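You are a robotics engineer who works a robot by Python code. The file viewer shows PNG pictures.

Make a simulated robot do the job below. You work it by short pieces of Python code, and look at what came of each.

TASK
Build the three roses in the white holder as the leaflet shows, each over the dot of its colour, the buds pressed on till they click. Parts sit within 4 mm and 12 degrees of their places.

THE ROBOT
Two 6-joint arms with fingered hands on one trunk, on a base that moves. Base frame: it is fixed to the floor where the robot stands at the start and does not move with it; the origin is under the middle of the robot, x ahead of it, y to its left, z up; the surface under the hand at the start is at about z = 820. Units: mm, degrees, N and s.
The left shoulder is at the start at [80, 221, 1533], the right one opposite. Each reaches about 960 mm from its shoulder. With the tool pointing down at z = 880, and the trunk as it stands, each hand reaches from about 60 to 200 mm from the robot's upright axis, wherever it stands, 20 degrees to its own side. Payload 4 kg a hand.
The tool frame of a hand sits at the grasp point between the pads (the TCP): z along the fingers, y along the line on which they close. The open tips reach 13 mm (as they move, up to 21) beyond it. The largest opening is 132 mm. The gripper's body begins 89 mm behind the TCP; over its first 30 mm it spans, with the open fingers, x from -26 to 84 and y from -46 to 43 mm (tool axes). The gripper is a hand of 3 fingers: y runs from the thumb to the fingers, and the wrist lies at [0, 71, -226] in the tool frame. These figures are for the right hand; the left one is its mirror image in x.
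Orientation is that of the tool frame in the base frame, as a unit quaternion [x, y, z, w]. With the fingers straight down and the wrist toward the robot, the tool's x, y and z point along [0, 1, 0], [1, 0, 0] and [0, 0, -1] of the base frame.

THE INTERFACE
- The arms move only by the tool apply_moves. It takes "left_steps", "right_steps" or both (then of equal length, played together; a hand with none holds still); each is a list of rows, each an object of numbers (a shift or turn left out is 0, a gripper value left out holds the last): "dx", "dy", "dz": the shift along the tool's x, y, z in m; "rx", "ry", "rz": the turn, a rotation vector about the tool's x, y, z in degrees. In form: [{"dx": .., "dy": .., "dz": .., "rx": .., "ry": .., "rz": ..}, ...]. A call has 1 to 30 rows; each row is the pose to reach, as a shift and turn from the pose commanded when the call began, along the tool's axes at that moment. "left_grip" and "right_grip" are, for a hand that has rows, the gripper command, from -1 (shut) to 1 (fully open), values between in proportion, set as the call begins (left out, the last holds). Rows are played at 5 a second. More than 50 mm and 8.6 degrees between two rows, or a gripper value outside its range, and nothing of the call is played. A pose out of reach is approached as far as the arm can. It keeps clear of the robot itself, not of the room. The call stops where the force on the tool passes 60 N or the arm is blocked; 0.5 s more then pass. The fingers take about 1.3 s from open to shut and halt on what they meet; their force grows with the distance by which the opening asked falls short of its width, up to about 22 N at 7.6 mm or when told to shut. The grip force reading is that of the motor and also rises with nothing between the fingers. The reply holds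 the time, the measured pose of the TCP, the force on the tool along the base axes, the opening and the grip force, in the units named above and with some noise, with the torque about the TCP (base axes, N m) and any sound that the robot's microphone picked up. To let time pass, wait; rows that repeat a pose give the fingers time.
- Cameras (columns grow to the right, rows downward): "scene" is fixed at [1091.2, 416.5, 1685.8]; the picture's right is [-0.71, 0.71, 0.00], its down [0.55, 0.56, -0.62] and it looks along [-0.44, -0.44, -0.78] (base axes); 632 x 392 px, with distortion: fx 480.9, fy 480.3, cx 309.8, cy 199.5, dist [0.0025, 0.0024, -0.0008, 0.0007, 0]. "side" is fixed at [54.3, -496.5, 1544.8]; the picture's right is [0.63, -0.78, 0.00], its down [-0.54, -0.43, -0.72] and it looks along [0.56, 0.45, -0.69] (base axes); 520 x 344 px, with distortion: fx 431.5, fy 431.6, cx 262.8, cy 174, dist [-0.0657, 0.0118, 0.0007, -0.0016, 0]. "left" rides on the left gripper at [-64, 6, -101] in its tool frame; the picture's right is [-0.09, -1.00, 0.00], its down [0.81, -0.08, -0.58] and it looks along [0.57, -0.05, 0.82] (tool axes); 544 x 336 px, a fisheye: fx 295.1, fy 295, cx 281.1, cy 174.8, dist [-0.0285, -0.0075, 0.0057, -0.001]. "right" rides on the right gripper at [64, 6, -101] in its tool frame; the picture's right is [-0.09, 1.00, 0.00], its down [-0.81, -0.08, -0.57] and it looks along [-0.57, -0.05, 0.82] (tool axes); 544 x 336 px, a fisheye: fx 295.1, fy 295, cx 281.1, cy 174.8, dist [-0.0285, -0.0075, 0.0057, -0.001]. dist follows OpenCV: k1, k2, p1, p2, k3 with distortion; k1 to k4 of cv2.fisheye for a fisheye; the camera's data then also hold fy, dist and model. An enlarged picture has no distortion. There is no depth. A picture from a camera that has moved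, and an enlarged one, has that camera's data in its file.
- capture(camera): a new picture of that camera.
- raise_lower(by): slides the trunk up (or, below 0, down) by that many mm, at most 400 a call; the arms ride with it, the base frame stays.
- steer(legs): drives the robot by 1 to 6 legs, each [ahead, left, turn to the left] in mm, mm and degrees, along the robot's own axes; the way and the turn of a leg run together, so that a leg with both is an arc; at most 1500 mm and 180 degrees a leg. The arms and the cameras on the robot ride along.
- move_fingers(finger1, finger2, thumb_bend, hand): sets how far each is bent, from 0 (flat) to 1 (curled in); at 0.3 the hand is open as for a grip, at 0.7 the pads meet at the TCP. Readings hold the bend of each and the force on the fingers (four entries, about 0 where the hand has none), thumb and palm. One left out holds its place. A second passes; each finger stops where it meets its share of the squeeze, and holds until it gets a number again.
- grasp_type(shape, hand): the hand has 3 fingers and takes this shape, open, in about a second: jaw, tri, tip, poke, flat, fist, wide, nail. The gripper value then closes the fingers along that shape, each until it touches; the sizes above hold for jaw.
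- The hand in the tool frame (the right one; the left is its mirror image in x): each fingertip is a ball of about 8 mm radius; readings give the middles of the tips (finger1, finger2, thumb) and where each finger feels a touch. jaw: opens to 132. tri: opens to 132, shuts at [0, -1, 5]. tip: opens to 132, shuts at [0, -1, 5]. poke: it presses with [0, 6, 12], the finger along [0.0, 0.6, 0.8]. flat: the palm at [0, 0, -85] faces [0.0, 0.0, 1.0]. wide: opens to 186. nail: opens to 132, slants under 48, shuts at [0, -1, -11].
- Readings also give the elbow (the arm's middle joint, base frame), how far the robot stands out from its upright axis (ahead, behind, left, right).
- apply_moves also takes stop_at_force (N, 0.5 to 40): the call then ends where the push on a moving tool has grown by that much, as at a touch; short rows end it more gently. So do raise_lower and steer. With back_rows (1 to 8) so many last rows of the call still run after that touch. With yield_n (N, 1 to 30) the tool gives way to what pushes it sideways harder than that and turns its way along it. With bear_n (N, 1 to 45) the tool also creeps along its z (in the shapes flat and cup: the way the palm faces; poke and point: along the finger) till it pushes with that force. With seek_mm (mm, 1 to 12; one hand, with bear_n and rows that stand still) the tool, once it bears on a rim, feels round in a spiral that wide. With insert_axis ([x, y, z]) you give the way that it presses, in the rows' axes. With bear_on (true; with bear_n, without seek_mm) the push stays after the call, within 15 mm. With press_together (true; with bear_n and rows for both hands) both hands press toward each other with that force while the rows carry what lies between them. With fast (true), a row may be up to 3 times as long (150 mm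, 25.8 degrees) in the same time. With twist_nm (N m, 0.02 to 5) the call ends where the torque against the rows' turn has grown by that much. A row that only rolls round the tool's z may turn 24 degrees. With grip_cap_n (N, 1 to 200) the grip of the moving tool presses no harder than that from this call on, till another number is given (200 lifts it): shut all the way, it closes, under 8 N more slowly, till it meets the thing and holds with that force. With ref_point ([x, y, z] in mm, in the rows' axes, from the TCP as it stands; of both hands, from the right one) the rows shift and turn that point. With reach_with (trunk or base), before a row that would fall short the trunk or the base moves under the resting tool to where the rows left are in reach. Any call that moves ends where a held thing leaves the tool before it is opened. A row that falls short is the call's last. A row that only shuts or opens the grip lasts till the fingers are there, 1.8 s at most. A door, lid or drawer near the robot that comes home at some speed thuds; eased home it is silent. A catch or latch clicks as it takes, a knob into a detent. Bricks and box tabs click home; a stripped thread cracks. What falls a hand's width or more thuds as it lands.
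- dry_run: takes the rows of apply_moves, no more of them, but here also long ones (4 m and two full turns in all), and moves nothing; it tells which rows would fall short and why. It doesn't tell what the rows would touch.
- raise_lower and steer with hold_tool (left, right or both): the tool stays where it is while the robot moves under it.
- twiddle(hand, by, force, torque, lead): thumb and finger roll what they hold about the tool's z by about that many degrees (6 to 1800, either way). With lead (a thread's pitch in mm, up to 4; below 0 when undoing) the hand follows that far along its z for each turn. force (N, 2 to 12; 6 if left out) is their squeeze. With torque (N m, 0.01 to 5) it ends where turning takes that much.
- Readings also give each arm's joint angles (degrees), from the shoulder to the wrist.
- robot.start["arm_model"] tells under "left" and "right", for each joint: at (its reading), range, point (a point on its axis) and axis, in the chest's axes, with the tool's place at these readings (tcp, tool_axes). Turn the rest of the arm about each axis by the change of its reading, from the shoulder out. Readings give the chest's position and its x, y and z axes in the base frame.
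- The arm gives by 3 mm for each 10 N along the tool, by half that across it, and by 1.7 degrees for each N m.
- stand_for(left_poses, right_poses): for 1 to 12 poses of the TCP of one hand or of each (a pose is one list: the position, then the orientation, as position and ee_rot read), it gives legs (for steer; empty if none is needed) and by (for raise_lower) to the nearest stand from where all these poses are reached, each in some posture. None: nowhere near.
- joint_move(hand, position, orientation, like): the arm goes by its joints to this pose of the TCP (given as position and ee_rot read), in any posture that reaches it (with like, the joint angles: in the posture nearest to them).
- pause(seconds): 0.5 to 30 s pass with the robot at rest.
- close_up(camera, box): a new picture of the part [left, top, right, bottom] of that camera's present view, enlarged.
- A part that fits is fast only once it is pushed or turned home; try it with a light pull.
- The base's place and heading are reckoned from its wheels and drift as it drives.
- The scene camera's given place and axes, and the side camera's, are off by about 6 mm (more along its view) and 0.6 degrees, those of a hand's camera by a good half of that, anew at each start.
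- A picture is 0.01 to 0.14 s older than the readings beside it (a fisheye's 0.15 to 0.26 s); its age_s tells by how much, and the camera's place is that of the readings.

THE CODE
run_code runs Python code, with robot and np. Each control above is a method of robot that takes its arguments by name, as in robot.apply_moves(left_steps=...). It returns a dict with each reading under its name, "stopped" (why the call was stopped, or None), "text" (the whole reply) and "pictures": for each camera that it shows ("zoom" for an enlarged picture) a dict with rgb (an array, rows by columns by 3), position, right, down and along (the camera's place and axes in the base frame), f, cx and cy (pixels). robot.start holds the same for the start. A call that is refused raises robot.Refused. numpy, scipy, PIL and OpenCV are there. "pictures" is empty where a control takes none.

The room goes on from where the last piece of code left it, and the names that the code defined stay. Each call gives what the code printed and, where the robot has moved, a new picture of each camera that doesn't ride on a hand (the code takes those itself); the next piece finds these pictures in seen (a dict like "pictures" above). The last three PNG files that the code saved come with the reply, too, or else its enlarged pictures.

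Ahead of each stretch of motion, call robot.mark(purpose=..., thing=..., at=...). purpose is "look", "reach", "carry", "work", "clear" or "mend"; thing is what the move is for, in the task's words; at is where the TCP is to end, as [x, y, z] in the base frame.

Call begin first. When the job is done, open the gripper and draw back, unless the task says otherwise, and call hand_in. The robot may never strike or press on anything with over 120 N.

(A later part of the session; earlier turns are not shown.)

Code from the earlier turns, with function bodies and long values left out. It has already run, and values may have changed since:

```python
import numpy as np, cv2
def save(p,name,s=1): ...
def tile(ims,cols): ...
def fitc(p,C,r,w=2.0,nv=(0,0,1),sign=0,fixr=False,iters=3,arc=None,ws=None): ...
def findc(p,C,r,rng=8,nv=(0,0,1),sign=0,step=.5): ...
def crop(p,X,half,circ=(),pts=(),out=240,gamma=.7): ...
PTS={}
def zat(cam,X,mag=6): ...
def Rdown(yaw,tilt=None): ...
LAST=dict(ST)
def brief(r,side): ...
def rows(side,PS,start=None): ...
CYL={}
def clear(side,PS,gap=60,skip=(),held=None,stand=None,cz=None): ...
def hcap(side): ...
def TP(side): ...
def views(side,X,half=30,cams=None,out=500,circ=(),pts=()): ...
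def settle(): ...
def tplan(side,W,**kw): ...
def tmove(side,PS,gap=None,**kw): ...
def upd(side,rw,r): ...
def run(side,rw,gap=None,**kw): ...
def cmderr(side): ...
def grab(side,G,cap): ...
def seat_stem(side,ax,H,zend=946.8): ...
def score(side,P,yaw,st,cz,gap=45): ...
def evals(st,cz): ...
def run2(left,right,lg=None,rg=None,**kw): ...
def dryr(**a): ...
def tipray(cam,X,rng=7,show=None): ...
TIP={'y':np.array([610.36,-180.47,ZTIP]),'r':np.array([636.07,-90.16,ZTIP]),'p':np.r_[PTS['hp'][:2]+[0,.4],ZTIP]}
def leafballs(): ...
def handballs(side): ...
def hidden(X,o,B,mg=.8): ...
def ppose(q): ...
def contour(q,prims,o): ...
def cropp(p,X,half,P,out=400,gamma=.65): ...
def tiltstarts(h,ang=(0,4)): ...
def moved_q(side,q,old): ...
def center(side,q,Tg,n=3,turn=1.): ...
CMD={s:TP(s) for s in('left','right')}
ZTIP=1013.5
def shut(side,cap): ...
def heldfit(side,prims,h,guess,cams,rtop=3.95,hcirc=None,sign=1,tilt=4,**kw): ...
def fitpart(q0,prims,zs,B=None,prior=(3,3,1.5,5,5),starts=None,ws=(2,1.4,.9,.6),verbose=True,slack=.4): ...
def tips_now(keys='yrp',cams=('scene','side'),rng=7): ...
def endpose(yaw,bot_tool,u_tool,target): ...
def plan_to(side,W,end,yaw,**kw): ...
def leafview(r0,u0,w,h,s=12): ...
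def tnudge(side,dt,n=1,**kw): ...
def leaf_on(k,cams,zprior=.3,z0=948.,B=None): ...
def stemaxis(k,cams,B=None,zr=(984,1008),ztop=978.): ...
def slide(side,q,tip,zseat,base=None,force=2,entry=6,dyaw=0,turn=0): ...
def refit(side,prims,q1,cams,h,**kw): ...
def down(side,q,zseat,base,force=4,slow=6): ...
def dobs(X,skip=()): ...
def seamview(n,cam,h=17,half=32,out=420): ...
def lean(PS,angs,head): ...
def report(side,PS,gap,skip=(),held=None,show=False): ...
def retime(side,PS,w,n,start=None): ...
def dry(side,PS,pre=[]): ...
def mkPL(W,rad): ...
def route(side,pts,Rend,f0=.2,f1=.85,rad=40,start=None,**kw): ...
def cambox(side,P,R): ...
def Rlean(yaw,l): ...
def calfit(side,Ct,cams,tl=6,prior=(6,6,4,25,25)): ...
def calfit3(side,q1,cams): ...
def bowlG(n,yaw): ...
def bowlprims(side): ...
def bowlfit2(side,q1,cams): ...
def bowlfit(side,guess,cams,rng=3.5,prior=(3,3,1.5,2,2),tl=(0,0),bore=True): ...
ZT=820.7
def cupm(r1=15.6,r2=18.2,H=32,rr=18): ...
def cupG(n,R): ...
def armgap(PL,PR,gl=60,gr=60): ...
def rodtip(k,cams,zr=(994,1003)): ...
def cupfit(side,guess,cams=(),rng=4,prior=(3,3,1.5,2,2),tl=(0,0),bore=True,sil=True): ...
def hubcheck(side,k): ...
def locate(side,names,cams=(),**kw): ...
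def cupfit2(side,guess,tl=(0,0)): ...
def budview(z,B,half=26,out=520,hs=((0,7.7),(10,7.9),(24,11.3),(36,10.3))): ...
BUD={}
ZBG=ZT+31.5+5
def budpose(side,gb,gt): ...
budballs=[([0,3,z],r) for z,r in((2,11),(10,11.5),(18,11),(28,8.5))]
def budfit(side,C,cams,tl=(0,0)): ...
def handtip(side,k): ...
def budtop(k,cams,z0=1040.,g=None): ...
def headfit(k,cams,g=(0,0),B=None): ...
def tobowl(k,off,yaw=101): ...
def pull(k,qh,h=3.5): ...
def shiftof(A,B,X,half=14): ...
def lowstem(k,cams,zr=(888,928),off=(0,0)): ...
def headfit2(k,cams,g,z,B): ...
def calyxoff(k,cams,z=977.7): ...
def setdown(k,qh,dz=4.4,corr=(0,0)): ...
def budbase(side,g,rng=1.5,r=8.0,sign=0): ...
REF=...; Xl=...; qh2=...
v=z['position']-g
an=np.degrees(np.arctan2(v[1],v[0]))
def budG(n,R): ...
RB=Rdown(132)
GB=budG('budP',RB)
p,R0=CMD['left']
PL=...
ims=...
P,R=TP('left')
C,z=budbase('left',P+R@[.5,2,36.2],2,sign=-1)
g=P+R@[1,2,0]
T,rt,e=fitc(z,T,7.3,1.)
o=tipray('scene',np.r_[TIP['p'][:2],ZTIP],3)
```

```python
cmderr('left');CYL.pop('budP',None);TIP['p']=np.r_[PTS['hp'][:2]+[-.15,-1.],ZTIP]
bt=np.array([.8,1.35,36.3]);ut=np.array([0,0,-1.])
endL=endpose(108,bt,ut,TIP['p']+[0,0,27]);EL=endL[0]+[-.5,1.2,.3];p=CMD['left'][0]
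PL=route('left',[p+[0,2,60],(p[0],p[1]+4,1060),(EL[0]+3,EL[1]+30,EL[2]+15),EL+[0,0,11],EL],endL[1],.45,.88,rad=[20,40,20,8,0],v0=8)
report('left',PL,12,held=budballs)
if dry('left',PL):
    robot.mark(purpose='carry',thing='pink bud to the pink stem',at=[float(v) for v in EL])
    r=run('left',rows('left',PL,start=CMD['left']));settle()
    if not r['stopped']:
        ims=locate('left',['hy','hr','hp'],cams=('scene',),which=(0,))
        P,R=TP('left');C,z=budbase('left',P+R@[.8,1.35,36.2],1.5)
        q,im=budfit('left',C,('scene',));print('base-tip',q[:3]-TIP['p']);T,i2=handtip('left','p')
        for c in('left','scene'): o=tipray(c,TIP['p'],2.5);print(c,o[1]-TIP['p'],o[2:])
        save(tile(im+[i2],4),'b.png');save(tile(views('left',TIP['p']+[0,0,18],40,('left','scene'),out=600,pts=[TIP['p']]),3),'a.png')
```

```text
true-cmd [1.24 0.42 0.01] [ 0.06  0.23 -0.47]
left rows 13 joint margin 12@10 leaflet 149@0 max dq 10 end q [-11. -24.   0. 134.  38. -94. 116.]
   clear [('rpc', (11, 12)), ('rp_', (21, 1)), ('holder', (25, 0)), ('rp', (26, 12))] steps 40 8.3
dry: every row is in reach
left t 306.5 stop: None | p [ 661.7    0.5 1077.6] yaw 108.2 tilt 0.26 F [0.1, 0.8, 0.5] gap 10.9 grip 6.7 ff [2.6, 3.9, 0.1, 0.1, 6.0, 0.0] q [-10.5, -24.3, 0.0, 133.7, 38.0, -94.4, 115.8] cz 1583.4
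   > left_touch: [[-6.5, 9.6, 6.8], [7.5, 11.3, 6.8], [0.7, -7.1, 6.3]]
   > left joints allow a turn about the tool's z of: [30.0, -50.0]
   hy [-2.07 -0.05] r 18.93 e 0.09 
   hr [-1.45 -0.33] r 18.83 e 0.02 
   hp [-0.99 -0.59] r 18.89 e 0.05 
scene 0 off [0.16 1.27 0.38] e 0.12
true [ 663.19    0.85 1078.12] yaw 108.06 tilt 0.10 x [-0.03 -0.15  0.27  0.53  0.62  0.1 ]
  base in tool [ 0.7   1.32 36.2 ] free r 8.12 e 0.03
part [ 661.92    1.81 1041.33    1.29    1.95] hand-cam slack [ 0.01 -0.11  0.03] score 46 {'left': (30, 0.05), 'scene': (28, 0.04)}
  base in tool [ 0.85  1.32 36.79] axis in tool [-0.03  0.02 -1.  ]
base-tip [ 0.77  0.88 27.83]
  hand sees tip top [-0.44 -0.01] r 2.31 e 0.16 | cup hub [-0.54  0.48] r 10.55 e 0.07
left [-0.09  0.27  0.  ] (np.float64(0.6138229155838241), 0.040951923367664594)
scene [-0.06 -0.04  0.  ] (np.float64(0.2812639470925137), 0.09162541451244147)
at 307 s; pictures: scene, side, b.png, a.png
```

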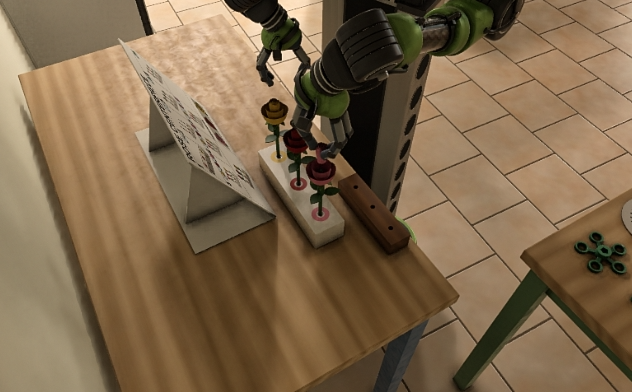

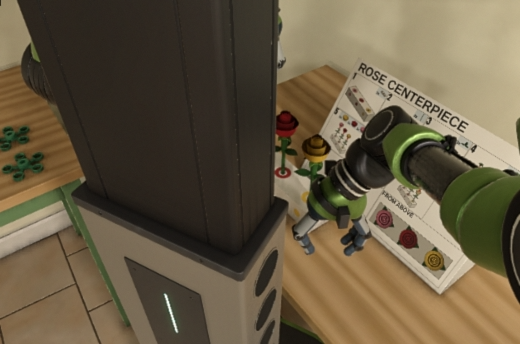

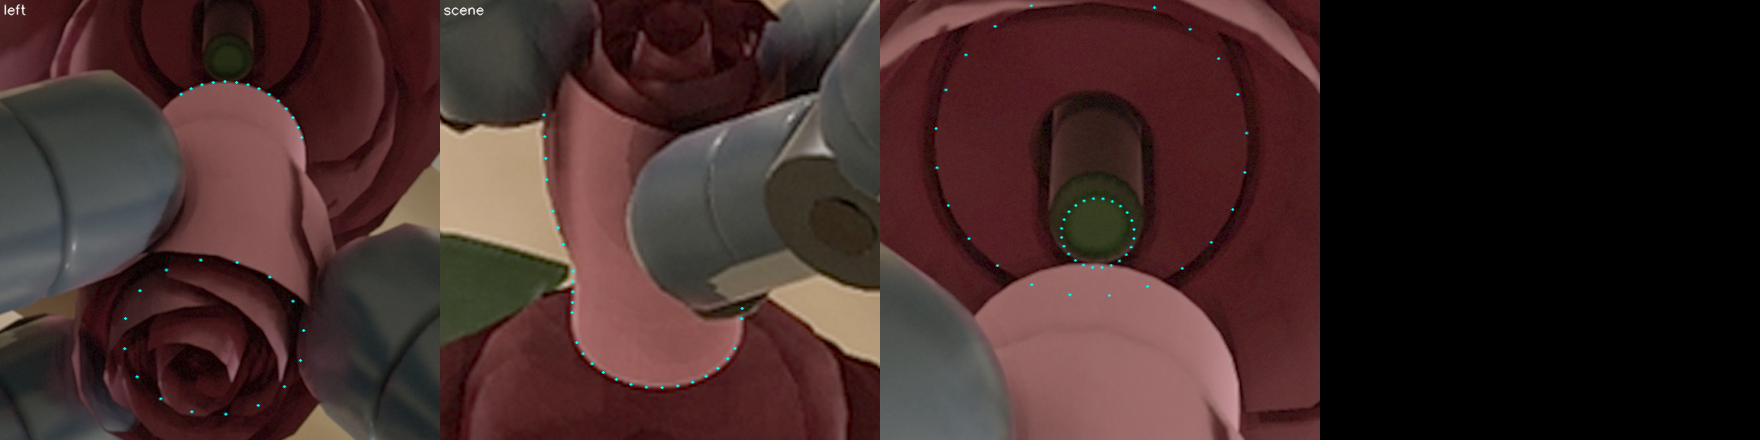

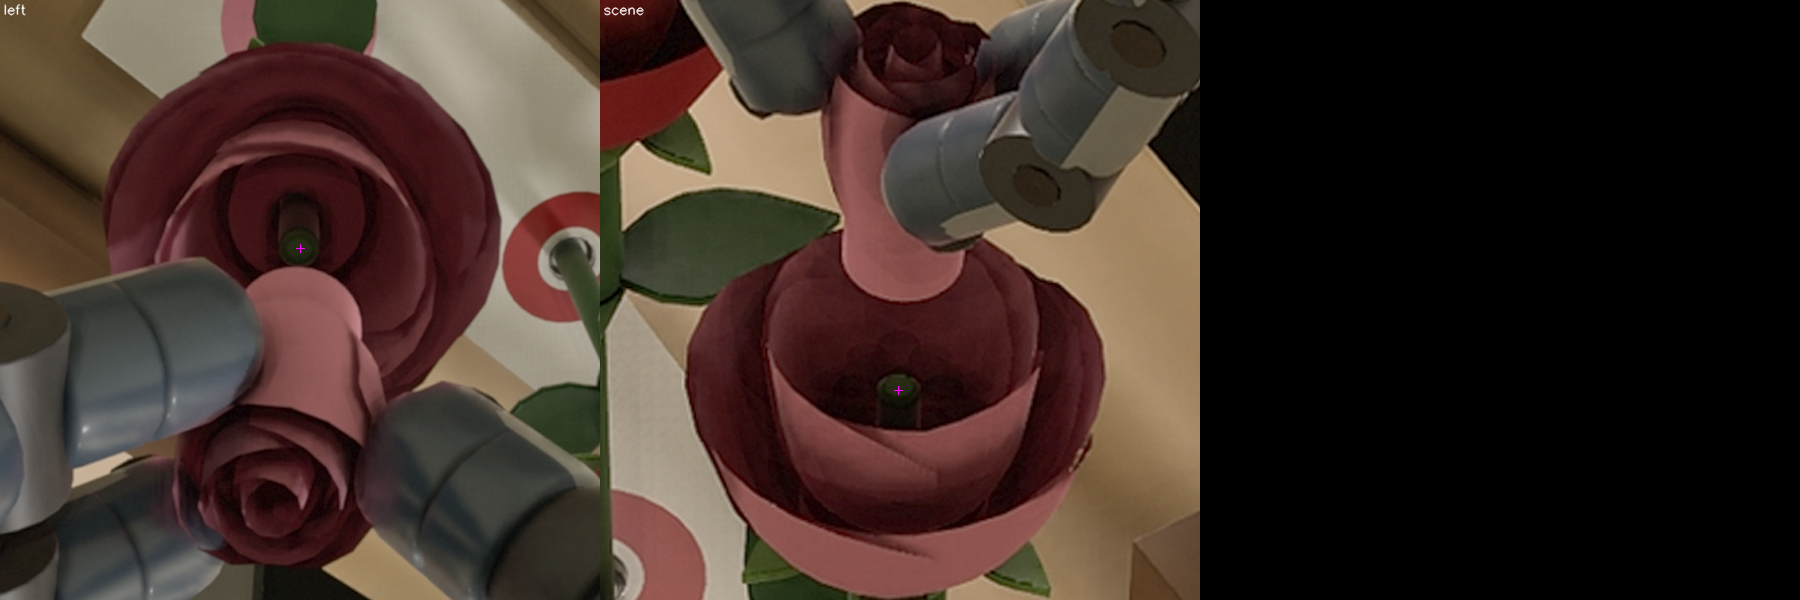

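```python
robot.mark(purpose='carry',thing='pink bud onto the pink stem',at=[662.3,0.,1043.])
old=TP('left');rl=slide_rows('left',q,TIP['p']+[-.05,.1,0],1006.6,base=np.r_[PTS['hp'][:2]+[-.1,-.7],1003],entry=6)
r=run('left',rl,stop_at_force=3.5);settle();brief(LAST|{'stopped':None},'left')
ims=locate('left',['hy','hr','hp'],cams=('scene',),which=(0,));q1=moved_q('left',q,old);print('base by hand motion',q1[:3]-np.r_[PTS['hp'][:2],0])
P,R=TP('left');C,z=budbase('left',P+R@[.8,1.3,36.5],1.5)
save(tile([crop(z,C+[0,0,20],28,circ=[(C,8)],out=600,gamma=.5)]+views('left',TIP['p']+[0,0,15],36,('scene',),out=600,circ=[(q1[:3]+[0,0,36.5],10.3)]),3),'b.png')
```

```text
left t 310.1 stop: None | p [ 660.4    0.2 1042.4] yaw 107.7 tilt 0.23 F [-0.1, -0.4, 0.3] gap 10.5 grip 4.2 ff [2.1, 3.0, 0.0, 0.0, 4.4, 0.1] q [-10.6, -25.6, 0.0, 128.5, 38.0, -89.4, 111.5] cz 1583.4
   > left_touch: [[-6.8, 9.6, 6.8], [7.4, 11.1, 7.1], [0.8, -7.7, 6.0]]
   > left joints allow a turn about the tool's z of: [30.0, -50.0]
left t 310.6 stop: None | p [ 660.6    0.1 1042.4] yaw 107.7 tilt 0.23 F [-1.2, -0.7, -0.1] gap 10.5 grip 3.9 ff [2.0, 3.2, 0.0, 0.0, 4.5, 0.0] q [-10.6, -25.6, 0.0, 128.5, 37.9, -89.4, 111.5] cz 1583.4
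   > left_mean force: [0.14, 0.2, 0.42]
   > left_touch: [[-6.8, 9.7, 7.4], [6.9, 10.7, 6.3], [1.3, -8.3, 6.0]]
   > right_mean force: [-0.14, 0.1, -0.12]
   hy [-0.59 -0.56] r 18.96 e 0.04 
   hr [-0.46 -0.41] r 18.88 e 0.03 
   hp [-0.44 -0.09] r 18.75 e 0.04 
scene 0 off [0.15 0.9  0.22] e 0.06
true [ 661.23    0.36 1042.77] yaw 107.65 tilt 0.13 x [-0.   -0.07  0.02  0.07  0.18 -0.38]
base by hand motion [  -1.34   -0.6  1005.99]
  base in tool [ 0.29  2.06 36.5 ] free r 7.99 e 0.03
at 311 s; pictures: scene, side, b.png
```

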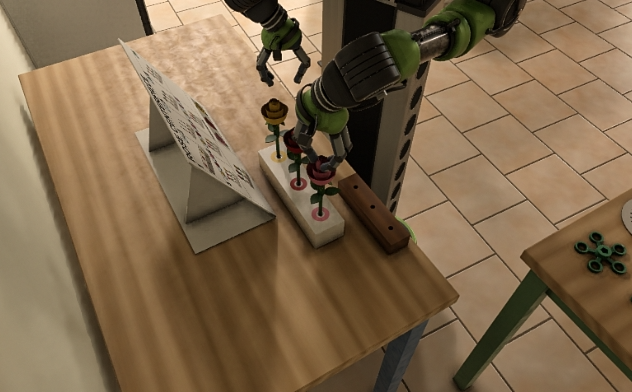

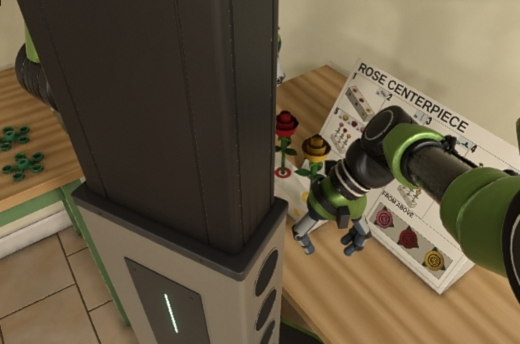

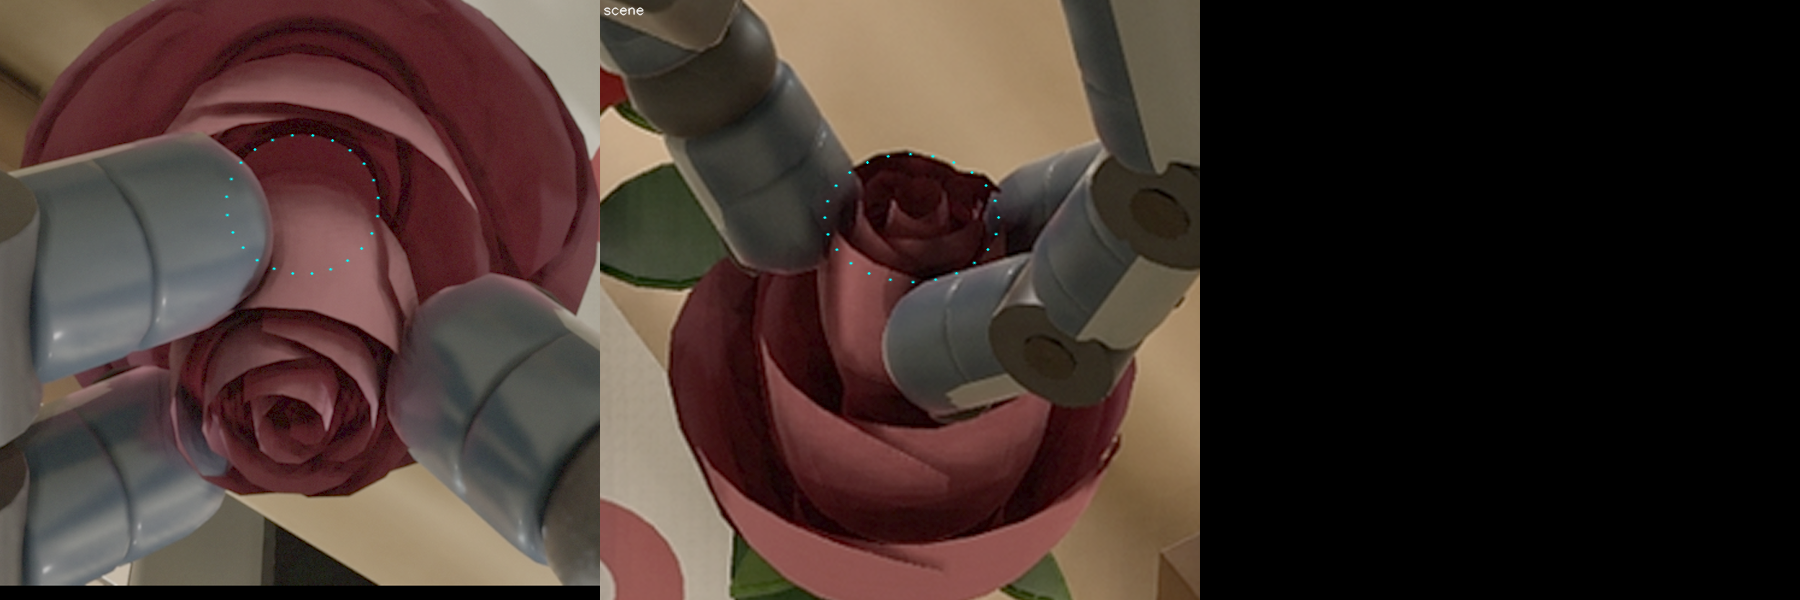

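```python
cmderr('left');p,R0=CMD['left'];R1=Rdown(108);P,R=TP('left')
tgt=np.r_[PTS['hp'][:2]+[-.2,-.8],1057.8]-R1@[0,1.,0];e2=tgt-P;print(e2)
robot.mark(purpose='work',thing='pink bud (press it on till it clicks)',at=[float(tgt[0]),float(tgt[1]),1051.])
s0=(p+[0,0,.3],R0)
PS=[s0]+route('left',[p+[e2[0]*.3,e2[1]*.3,9],p+e2],R1,0,1,rad=2,start=s0,n=3)
run('left',rows('left',PS,start=CMD['left']),22);settle()
ims=locate('left',['hy','hr','hp'],cams=('scene',),which=(0,));P,R=TP('left')
qh,im=headfit2('p',('left','scene'),np.zeros(2),988.5,handballs('left'));print('axis in tool',R.T@(np.r_[qh[:2],1041.5]-P))
Xb=np.r_[PTS['hp'][:2],1030.]
save(tile(views('left',Xb,30,('left','scene'),out=600,circ=[(np.r_[qh[:2],1041],10.3)]),3),'b.png')
```

```text
true-cmd [ 0.09 -0.18  0.41] [-0.07  0.11 -0.35]
[ 0.17 -0.19 15.03]
left t 312.5 stop: None | p [ 659.5    0.3 1057.6] yaw 107.6 tilt 0.23 F [-0.2, 0.9, 0.1] gap 20.6 grip 0.0 ff [0.1, 0.0, 0.0, 0.1, 0.0, 0.1] q [-10.7, -25.2, 0.0, 130.8, 37.9, -91.5, 113.2] cz 1583.4
   > left joints allow a turn about the tool's z of: [30.0, -50.0]
   hy [-1.28 -0.5 ] r 18.88 e 0.04 
   hr [-1.26 -0.45] r 18.88 e 0.02 
   hp [-1.29 -0.34] r 18.94 e 0.10 REJECTED
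scene 0 off [-0.47 -0.79  0.09] e 0.07
true [ 661.84   -0.26 1058.16] yaw 107.64 tilt 0.14 x [ 0.08 -0.07  0.02  0.81  0.   -0.1 ]
part [662.93   0.98 987.66  -0.1    0.15] hand-cam slack [-0.22 -0.32  0.16] score 18 {'left': (22, 0.24), 'scene': (26, 0.3)}
  head-hole [ 1.64 -0.94]
axis in tool [-1.45  0.83 16.66]
at 313 s; pictures: scene, side, b.png
```

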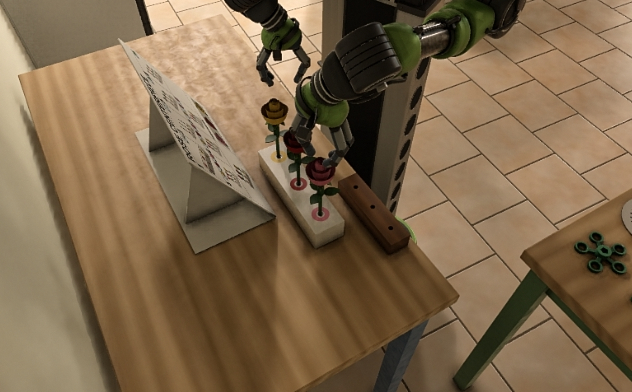

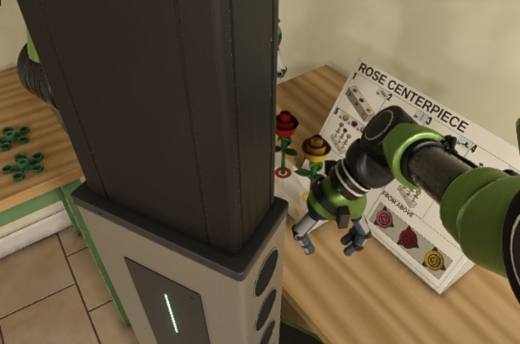

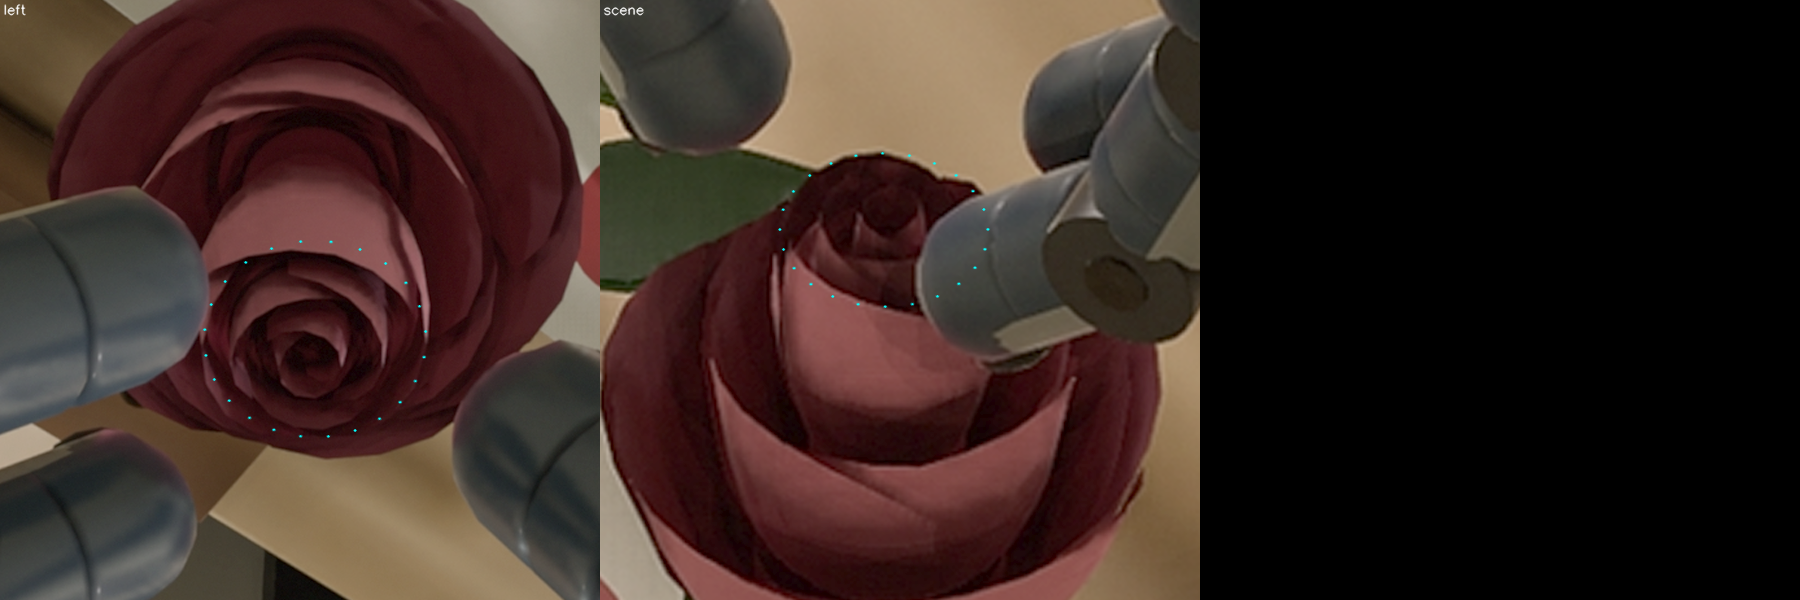

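```python
r=run('left',[dict(dx=-.0004)]*9,1.0,bear_n=15,grip_cap_n=200);heard=[l for l in r['text'].split('\n') if l.startswith('heard')];print(r['left_fingertips'],heard)
if heard and 'snap' in heard[0]:
    run('left',[dict(dz=-.003),dict(dz=-.007),dict(dz=-.011)]);settle();CMD['left']=None
    ims=locate('left',['hy','hr','hp'],cams=('scene',),which=(0,));cmderr('left')
    for g in((0,0),(3,-1.5)):
        qh,im=headfit('p',('left','scene'),g,handballs('left'))
    save(tile(views('left',Xb,45,('left','scene'),out=600,circ=[(np.r_[PTS['hp'][:2],1016],28.5)]),3),'b.png');save(tile(im,3),'a.png')
```

```text
left t 316.0 stop: None | p [ 662.4   -1.3 1051. ] yaw 107.6 tilt 0.11 F [-0.4, 0.2, 12.3] gap 0.3 grip 20.9 ff [0.0, 0.1, 0.0, 0.0, 0.1, 0.0] q [-10.7, -25.1, 0.0, 129.6, 38.0, -90.5, 112.4] cz 1582.8
   > left_mean force: [0.19, -0.04, 11.86]
   > right_mean force: [0.11, -0.02, -0.07]
   > left joints allow a turn about the tool's z of: [30.0, -50.0]
   > heard: snap
[[-12.3, 2.8, 2.9], [12.9, 1.1, 1.8], [-0.1, -2.1, 2.2]] ['heard: snap']
left t 317.2 stop: None | p [ 662.    -0.3 1057.6] yaw 107.8 tilt 0.11 F [0.2, 0.2, -0.5] gap 0.3 grip 21.5 ff [0.1, 0.1, 0.1, 0.1, 0.0, 0.0] q [-10.7, -24.9, 0.0, 130.5, 37.9, -91.5, 113.2] cz 1582.1
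   > left joints allow a turn about the tool's z of: [30.0, -50.0]
   hy [ 0.17 -0.12] r 18.88 e 0.04 
   hr [ 0.13 -0.15] r 18.84 e 0.04 
   hp [ 0.07 -0.12] r 18.91 e 0.07 
scene 0 off [ 0.16 -1.03 -0.55] e 0.08
true [ 663.93   -0.06 1057.72] yaw 107.62 tilt 0.22 x [ 0.08  0.01 -0.04  0.02 -0.15  0.27]
true-cmd [0. 0. 0.] [0. 0. 0.]
part [661.24   4.9  988.63  -0.01   0.03] hand-cam slack [-0.01  0.11 -0.01] score 21 {'left': (24, 0.23), 'scene': (24, 0.48)}
  head-hole [-0.06  2.98]
part [662.97   3.36 988.66   1.16  -0.57] hand-cam slack [ 0.42 -0.06 -0.04] score 17 {'left': (24, 0.37), 'scene': (24, 0.22)}
  head-hole [1.68 1.44]
at 318 s; pictures: scene, side, b.png, a.png
```

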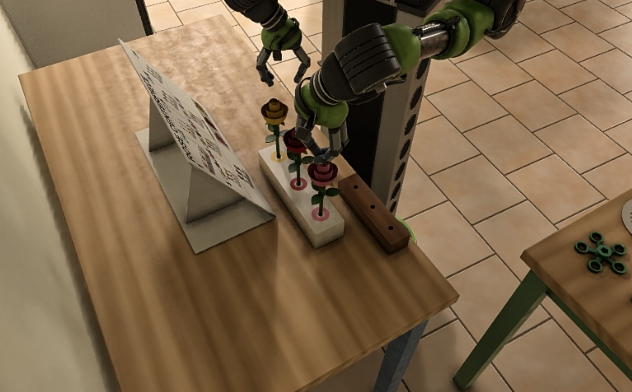

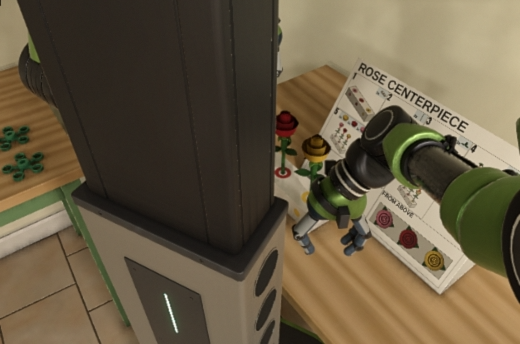

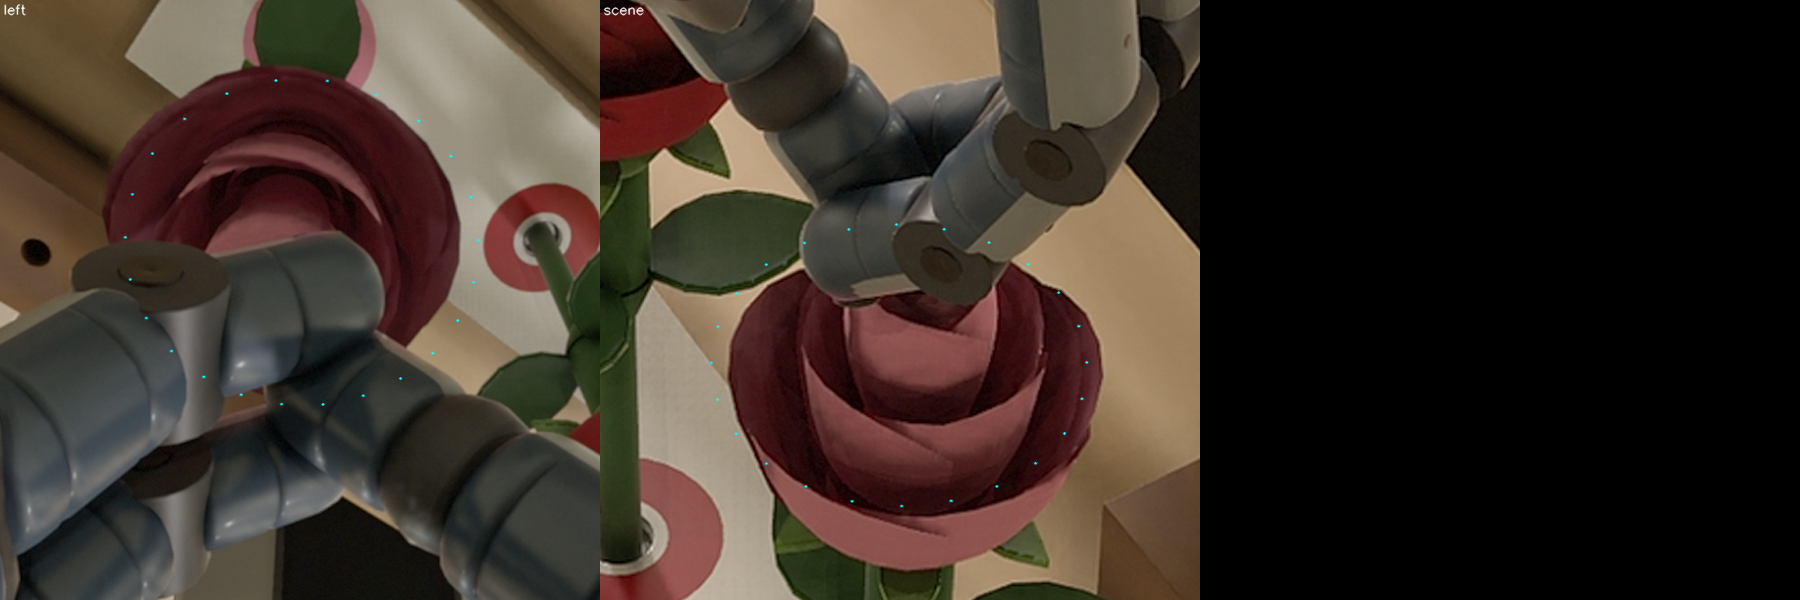

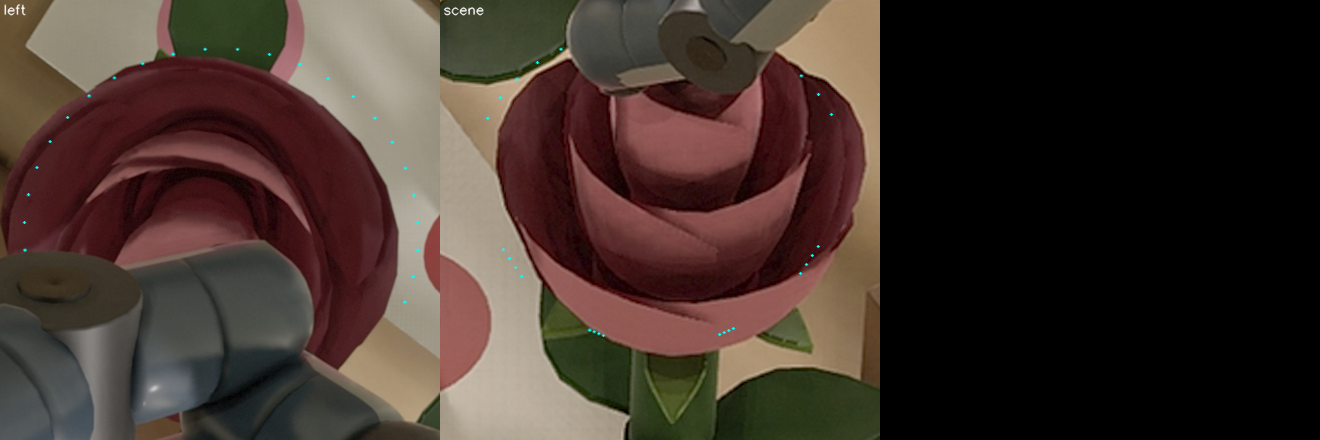

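```python
qh,im=headfit('p',('left','scene'),(.3,3.3),handballs('left'));off=(qh[:2]-PTS['hp'][:2])*1.13;print(off)
CYL['rpb']=(*PTS['hp'][:2],12,1041)
if np.linalg.norm(off-[.3,3.5])<2:
  r=tobowl('p',off-[.5,0],107)
  if not r['stopped']:
    shut('left',6);settle();brief(LAST|{'stopped':None},'left')
    locate('left',['hy','hr','hp'],cams=('scene',),which=(0,));cmderr('left')
    qh,im=headfit('p',('left','scene'),tuple(off/1.13),handballs('left'));calyxoff('p',('scene',));save(tile(im,3),'a.png')
    Xl=np.r_[PTS['hp'][:2],945.];REF={c:zat(c,Xl) for c in('scene',)}
    if LAST['left_finger forces'][4]>3 and np.linalg.norm(qh[:2]-PTS['hp'][:2]-off)<2.5:
        r=pull('p',qh,3.2);settle();brief(LAST|{'stopped':None},'left')
        locate('left',['hy','hr','hp'],cams=('scene',),which=(0,))
        NEW={c:zat(c,Xl) for c in REF}
        for c in REF: print(c,'leaves moved (right, up)',shiftof(REF[c],NEW[c],Xl+[0,2,5],11))
        lowstem('p',('scene',));calyxoff('p',('scene',),981)
        qh2,im=headfit2('p',('left','scene'),np.zeros(2),992.3,handballs('left'))
        save(tile([crop(D[c],Xl,60,out=480,pts=[Xl]) for c in REF for D in(REF,NEW)]+im,4),'b.png')
```

```text
part [661.73   5.4  988.55   0.07   1.25] hand-cam slack [-0.2  -0.23  0.13] score 17 {'left': (25, 0.25), 'scene': (24, 0.48)}
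  head-hole [0.44 3.47]
[0.49 3.92]
[[663.9, -0.1, 1058.9], [663.9, -0.1, 1059.2], [663.3, 1.3, 1055.0], [662.0, 4.1, 1045.7], [661.6, 4.9, 1032.6], [661.6, 4.9, 1022.5], [661.6, 4.9, 1015.9], [661.6, 4.9, 1012.8]]
[('rpb', (19, 1)), ('rr_', (24, 1)), ('rrc', (31, 1)), ('rrb', (35, 1))]
left t 319.9 stop: None | p [ 659.2    5.8 1012. ] yaw 107.2 tilt 0.36 F [-0.5, -0.5, -0.1] gap 67.0 grip 0.1 ff [0.0, 0.0, 0.1, 0.1, 0.1, 0.1] q [-8.9, -26.1, 0.0, 123.6, 38.9, -86.2, 106.3] cz 1582.2
   > left joints allow a turn about the tool's z of: [40.0, -50.0]
left t 321.3 stop: None | p [ 659.1    5.7 1011.8] yaw 107.2 tilt 0.36 F [-0.5, 0.2, 0.0] gap 43.8 grip 6.0 ff [2.8, 2.5, 0.1, 0.1, 5.2, 0.0] q [-8.9, -26.1, 0.0, 123.6, 38.9, -86.1, 106.3] cz 1582.1
   > left_mean force: [-0.03, -0.02, -0.23]
   > left_touch: [[-9.5, 25.3, 3.9], [8.5, 24.1, 4.1], [-2.3, -24.5, 1.3]]
   > right_mean force: [0.06, 0.11, -0.15]
   > left joints allow a turn about the tool's z of: [40.0, -50.0]
[[-12.2, 30.3, 4.5], [11.8, 30.1, 5.4], [0.1, -31.7, 4.2]]
left t 321.8 stop: None | p [ 659.1    5.7 1011.8] yaw 107.2 tilt 0.36 F [-0.5, -0.2, 0.1] gap 43.7 grip 6.3 ff [3.0, 2.6, 0.1, 0.0, 5.3, 0.0] q [-8.9, -26.1, 0.0, 123.6, 38.9, -86.1, 106.3] cz 1582.2
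   > left_mean force: [0.3, 0.04, -0.1]
   > left_touch: [[-9.1, 25.0, 4.2], [9.3, 23.5, 3.5], [-1.6, -24.8, 2.2]]
   > right_mean force: [-0.44, 0.05, -0.12]
   hy [-1.25  0.04] r 18.95 e 0.06 
   hr [-1.07  0.14] r 18.89 e 0.02 
   hp [-0.99  0.41] r 18.81 e 0.05 
scene 0 off [-0.51  0.28  0.48] e 0.11
true [ 660.86    5.13 1011.86] yaw 107.16 tilt 0.42 x [-0.04 -0.08  0.06  0.64 -0.22 -0.43]
true-cmd [-0.71  0.24 -0.94] [-0.39 -0.14  0.16]
part [661.84   5.61 988.62   0.19   1.41] hand-cam slack [ 0.06  0.04 -0.03] score 20 {'left': (24, 0.26), 'scene': (25, 0.37)}
  head-hole [0.54 3.69]
  tube scene [ 0.68 -0.73] [-2.   -2.12]
left t 322.6 stop: None | p [ 657.2    0.3 1014.7] yaw 107.0 tilt 1.09 F [0.3, 0.2, -0.9] gap 43.7 grip 6.0 ff [2.9, 2.6, 0.0, 0.1, 5.3, 0.0] q [-11.5, -26.3, 0.0, 124.4, 37.0, -85.2, 108.5] cz 1582.2
   > left_touch: [[-9.6, 25.2, 3.6], [9.0, 24.3, 4.2], [-2.2, -24.4, 2.5]]
   > left joints allow a turn about the tool's z of: [40.0, -50.0]
left t 323.1 stop: None | p [ 657.4    0.3 1014.9] yaw 107.0 tilt 1.09 F [0.8, -0.4, -0.1] gap 43.7 grip 6.0 ff [2.9, 2.6, 0.0, 0.0, 5.2, 0.0] q [-11.5, -26.3, 0.0, 124.4, 37.0, -85.2, 108.5] cz 1582.2
   > left_mean force: [0.21, 0.21, -0.3]
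   > left_touch: [[-9.5, 24.1, 4.6], [8.9, 23.8, 4.7], [-2.1, -25.4, 1.7]]
   > right_mean force: [-0.22, -0.05, -0.24]
   hy [-1.42 -0.17] r 18.86 e 0.05 
   hr [-1.28 -0.22] r 18.87 e 0.03 
   hp [-1.18 -0.16] r 18.90 e 0.04 
scene 0 off [-0.71  0.43  0.72] e 0.10
true [ 659.77    1.03 1014.8 ] yaw 107.14 tilt 1.06 x [-0.04 -0.07  0.07  0.9   0.24 -0.25]
scene leaves moved (right, up) (-1.21, 3.52, 0.97)
   scene dir [ 0.68 -0.73] offset at z905 -0.32 slope -0.03 deg 12
  tube scene [ 0.68 -0.73] [-0.62 -0.75 -0.75 -0.72]
part [661.07   2.23 991.9    0.05   0.22] hand-cam slack [ 0.01 -0.21  0.03] score 20 {'left': (24, 0.35), 'scene': (26, 0.32)}
  head-hole [-0.22  0.3 ]
at 323 s; pictures: scene, side, a.png, b.png
```

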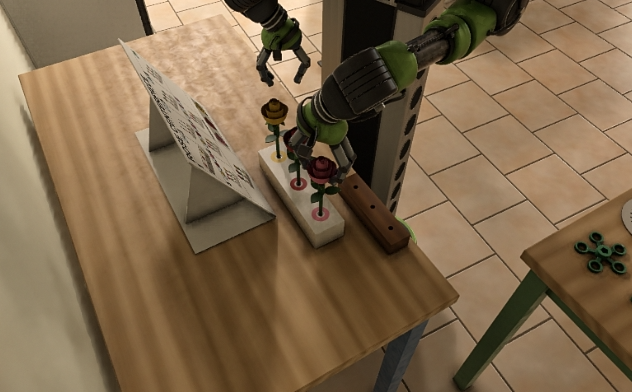

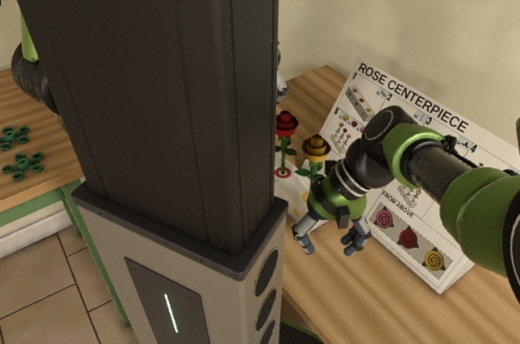

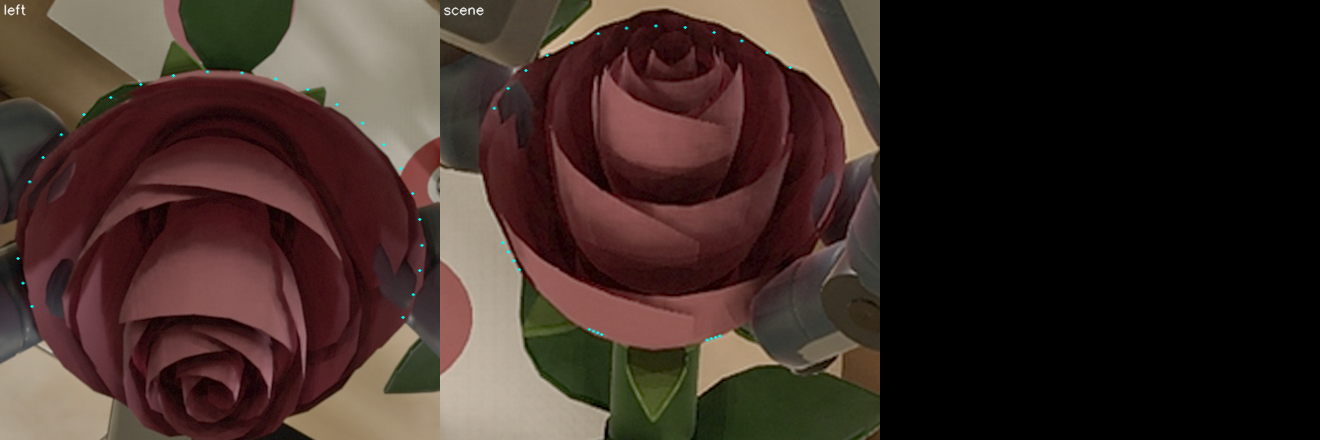

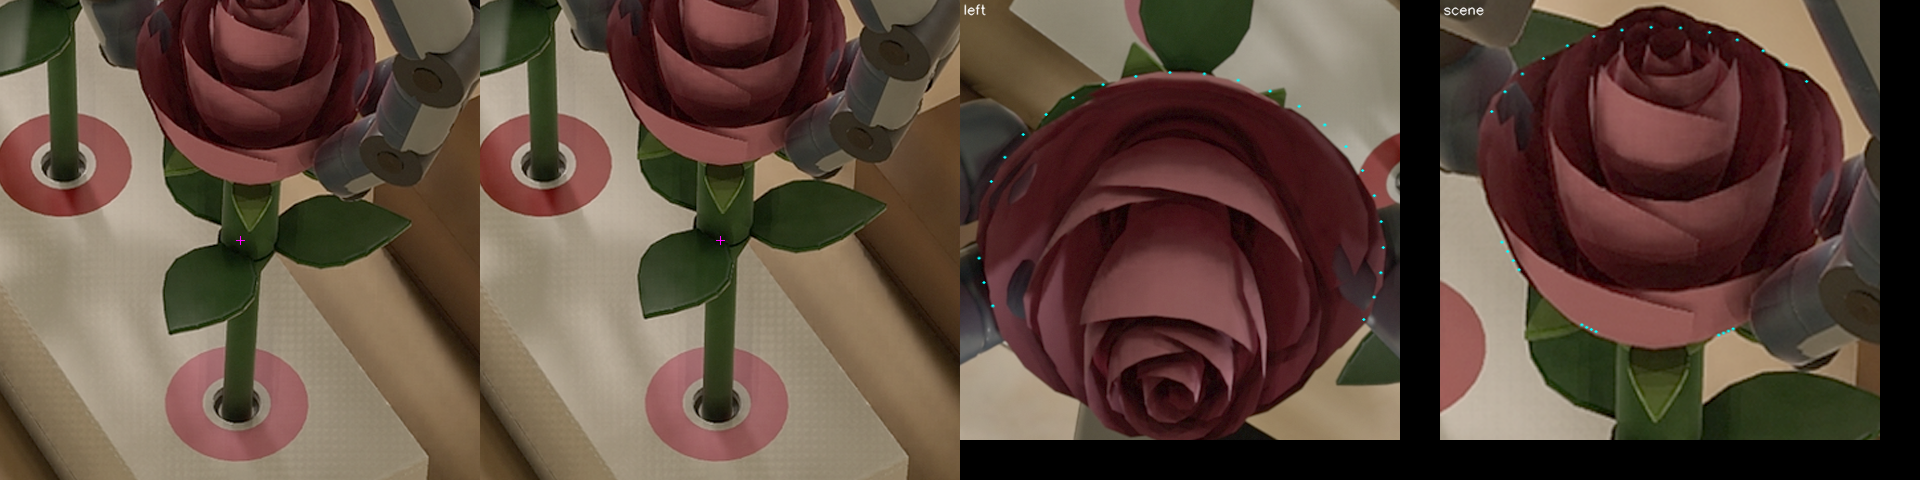

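```python
r=setdown('p',qh2,3.3,(.3,-.3));settle();brief(LAST|{'stopped':None},'left')
locate('left',['hy','hr','hp'],cams=('scene',),which=(0,));cmderr('left')
qh3,im=headfit2('p',('left','scene'),np.zeros(2),988.8,handballs('left'));calyxoff('p',('scene',));lowstem('p',('scene',))
for c in REF: print(c,'leaves vs before the pull',shiftof(REF[c],zat(c,Xl),Xl+[0,2,5],11))
p,R0=CMD['left']
for E_,yaw in(((640,170,1050),118),((620,190,1020),120)):
    PL=[(p,R0),(p+[0,0,.01],R0)]+route('left',[p+[0,0,66],E_],Rdown(yaw),.3,.9,rad=[20,0],v0=7)
    report('left',PL,68,skip=('rp','rpc','rpb'));print(clear('left',PL[6:],68));dry('left',PL)
```

```text
left t 324.0 stop: None | p [ 658.8    1.1 1013.1] yaw 107.0 tilt 1.09 F [-0.9, -0.6, -1.1] gap 43.7 grip 6.1 ff [3.0, 2.6, 0.0, 0.1, 5.3, 0.0] q [-11.5, -26.2, 0.0, 124.0, 37.0, -85.0, 108.4] cz 1582.2
   > left_touch: [[-10.6, 25.6, 4.7], [8.8, 23.9, 3.8], [-1.9, -25.3, 2.1]]
   > left joints allow a turn about the tool's z of: [40.0, -50.0]
left t 324.5 stop: None | p [ 658.9    1.1 1013. ] yaw 107.0 tilt 1.09 F [1.0, 0.0, -0.8] gap 43.7 grip 6.1 ff [2.9, 2.6, 0.0, 0.1, 5.3, 0.1] q [-11.5, -26.2, 0.0, 124.0, 37.0, -84.9, 108.4] cz 1582.2
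   > left_mean force: [-0.19, 0.02, -0.34]
   > left_touch: [[-10.2, 24.6, 3.8], [8.9, 23.8, 4.9], [-2.0, -24.5, 1.8]]
   > right_mean force: [0.38, -0.22, -0.13]
   hy [-0.96 -0.1 ] r 18.86 e 0.04 
   hr [-0.79 -0.23] r 18.86 e 0.02 
   hp [-1.77 -0.58] r 19.28 e 0.12 REJECTED
scene 0 off [-0.21  0.78  0.46] e 0.09
true [ 660.53    0.82 1012.67] yaw 107.12 tilt 1.06 x [-0.04 -0.06  0.09  0.44  0.3  -0.13]
true-cmd [-0.71  0.48  0.03] [-0.36  0.03  0.12]
part [661.47   1.71 989.08   0.09   0.22] hand-cam slack [ 0.11  0.02 -0.06] score 21 {'left': (23, 0.32), 'scene': (25, 0.15)}
  head-hole [ 0.17 -0.21]
  tube scene [ 0.68 -0.73] [-0.32 -0.3  -0.27 -0.25]
   scene dir [ 0.68 -0.73] offset at z905 0.23 slope -0.13 deg 14
scene leaves vs before the pull (-1.76, 1.98, 0.97)
left rows 13 joint margin 3@12 leaflet 128@0 max dq 10 end q [  31.  -20.    0.  126.   42. -112.   91.]
   clear [('rr_', (20, 1)), ('rrc', (26, 0)), ('rrb', (30, 0)), ('leaves', (35, 0))] steps 38 3.5
[('rpb', (18, 0)), ('rpc', (27, 1)), ('rp_', (35, 1)), ('rp', (44, 0))]
dry: every row is in reach
left rows 14 joint margin 4@13 leaflet 128@0 max dq 10 end q [  37.  -21.    0.  122.   40. -111.   83.]
   clear [('rr_', (20, 1)), ('rrc', (26, 0)), ('rrb', (30, 0)), ('leaves', (35, 0))] steps 38 4.0
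[('rpb', (11, 1)), ('rpc', (16, 1)), ('rp_', (26, 1)), ('rp', (36, 1))]
dry: left hand would fall short: row 10, 11, 12, 13, 14 (row 10: the arm would meet the robot's body; short by 24.0 mm and 2.0 degrees; another posture of the arm reaches the last pose; with reach_with the robot looks for a place from which the rows are in reach)
at 324 s; pictures: scene, side, 1559_zoom.png, 1560_zoom.png, 1561_zoom.png
```

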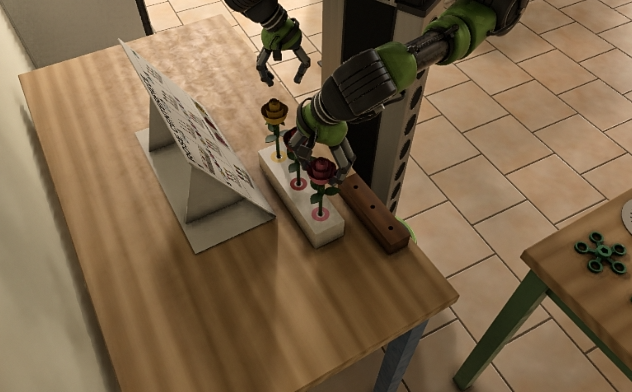

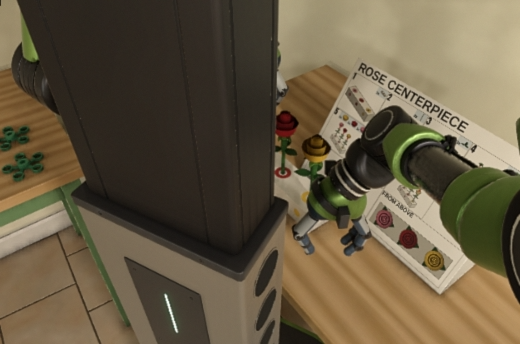

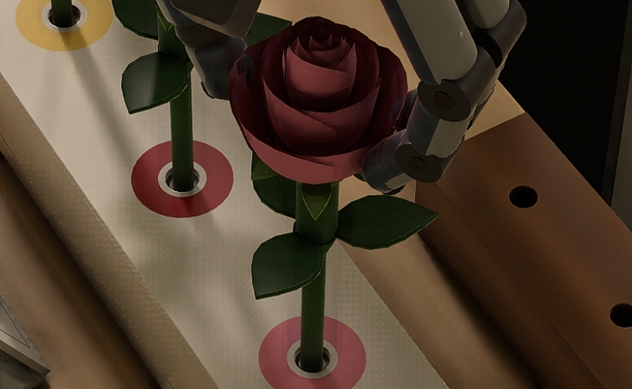

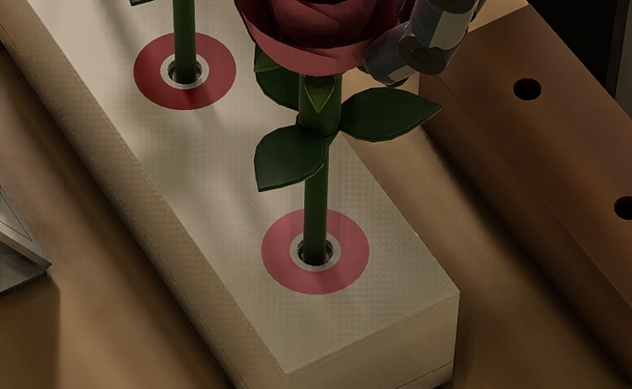

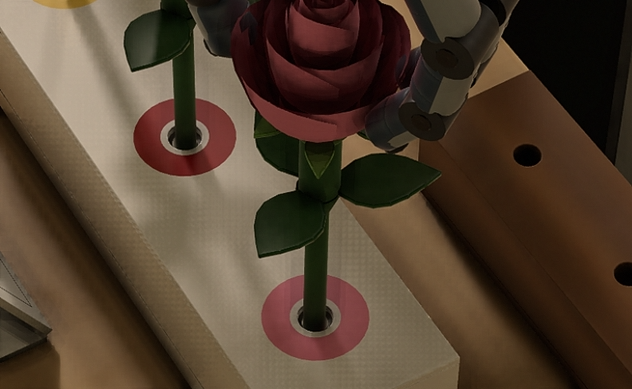

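```python
import inspect
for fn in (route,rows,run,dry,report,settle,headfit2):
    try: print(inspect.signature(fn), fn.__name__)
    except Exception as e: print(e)
p,R0=CMD['left']
print(p)
for end,yaw in (((670,170,1070),118),((640,170,1060),118),((640,170,1050),118)):
    PL=[(p+[0,0,-0.3],R0),(p+[0,0,-0.5],R0)]+route('left',[p+[0,0,66],end],Rdown(yaw),.3,.9,rad=[20,0],v0=7)
    print(end,len(PL))
    try:
        print(report('left',PL))
    except Exception as e: print('report',e)
    try:
        print(dry('left',PL))
    except Exception as e: print('dry',e)
```

```text
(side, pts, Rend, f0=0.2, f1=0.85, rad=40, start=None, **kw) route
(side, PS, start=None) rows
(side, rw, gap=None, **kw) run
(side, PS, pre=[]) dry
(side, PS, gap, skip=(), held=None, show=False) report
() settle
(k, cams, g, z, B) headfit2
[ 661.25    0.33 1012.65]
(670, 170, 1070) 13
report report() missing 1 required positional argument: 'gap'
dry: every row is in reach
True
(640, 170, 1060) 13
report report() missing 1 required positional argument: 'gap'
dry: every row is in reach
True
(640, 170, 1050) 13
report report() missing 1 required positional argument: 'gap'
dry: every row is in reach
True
at 324 s; pictures: scene, side
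```

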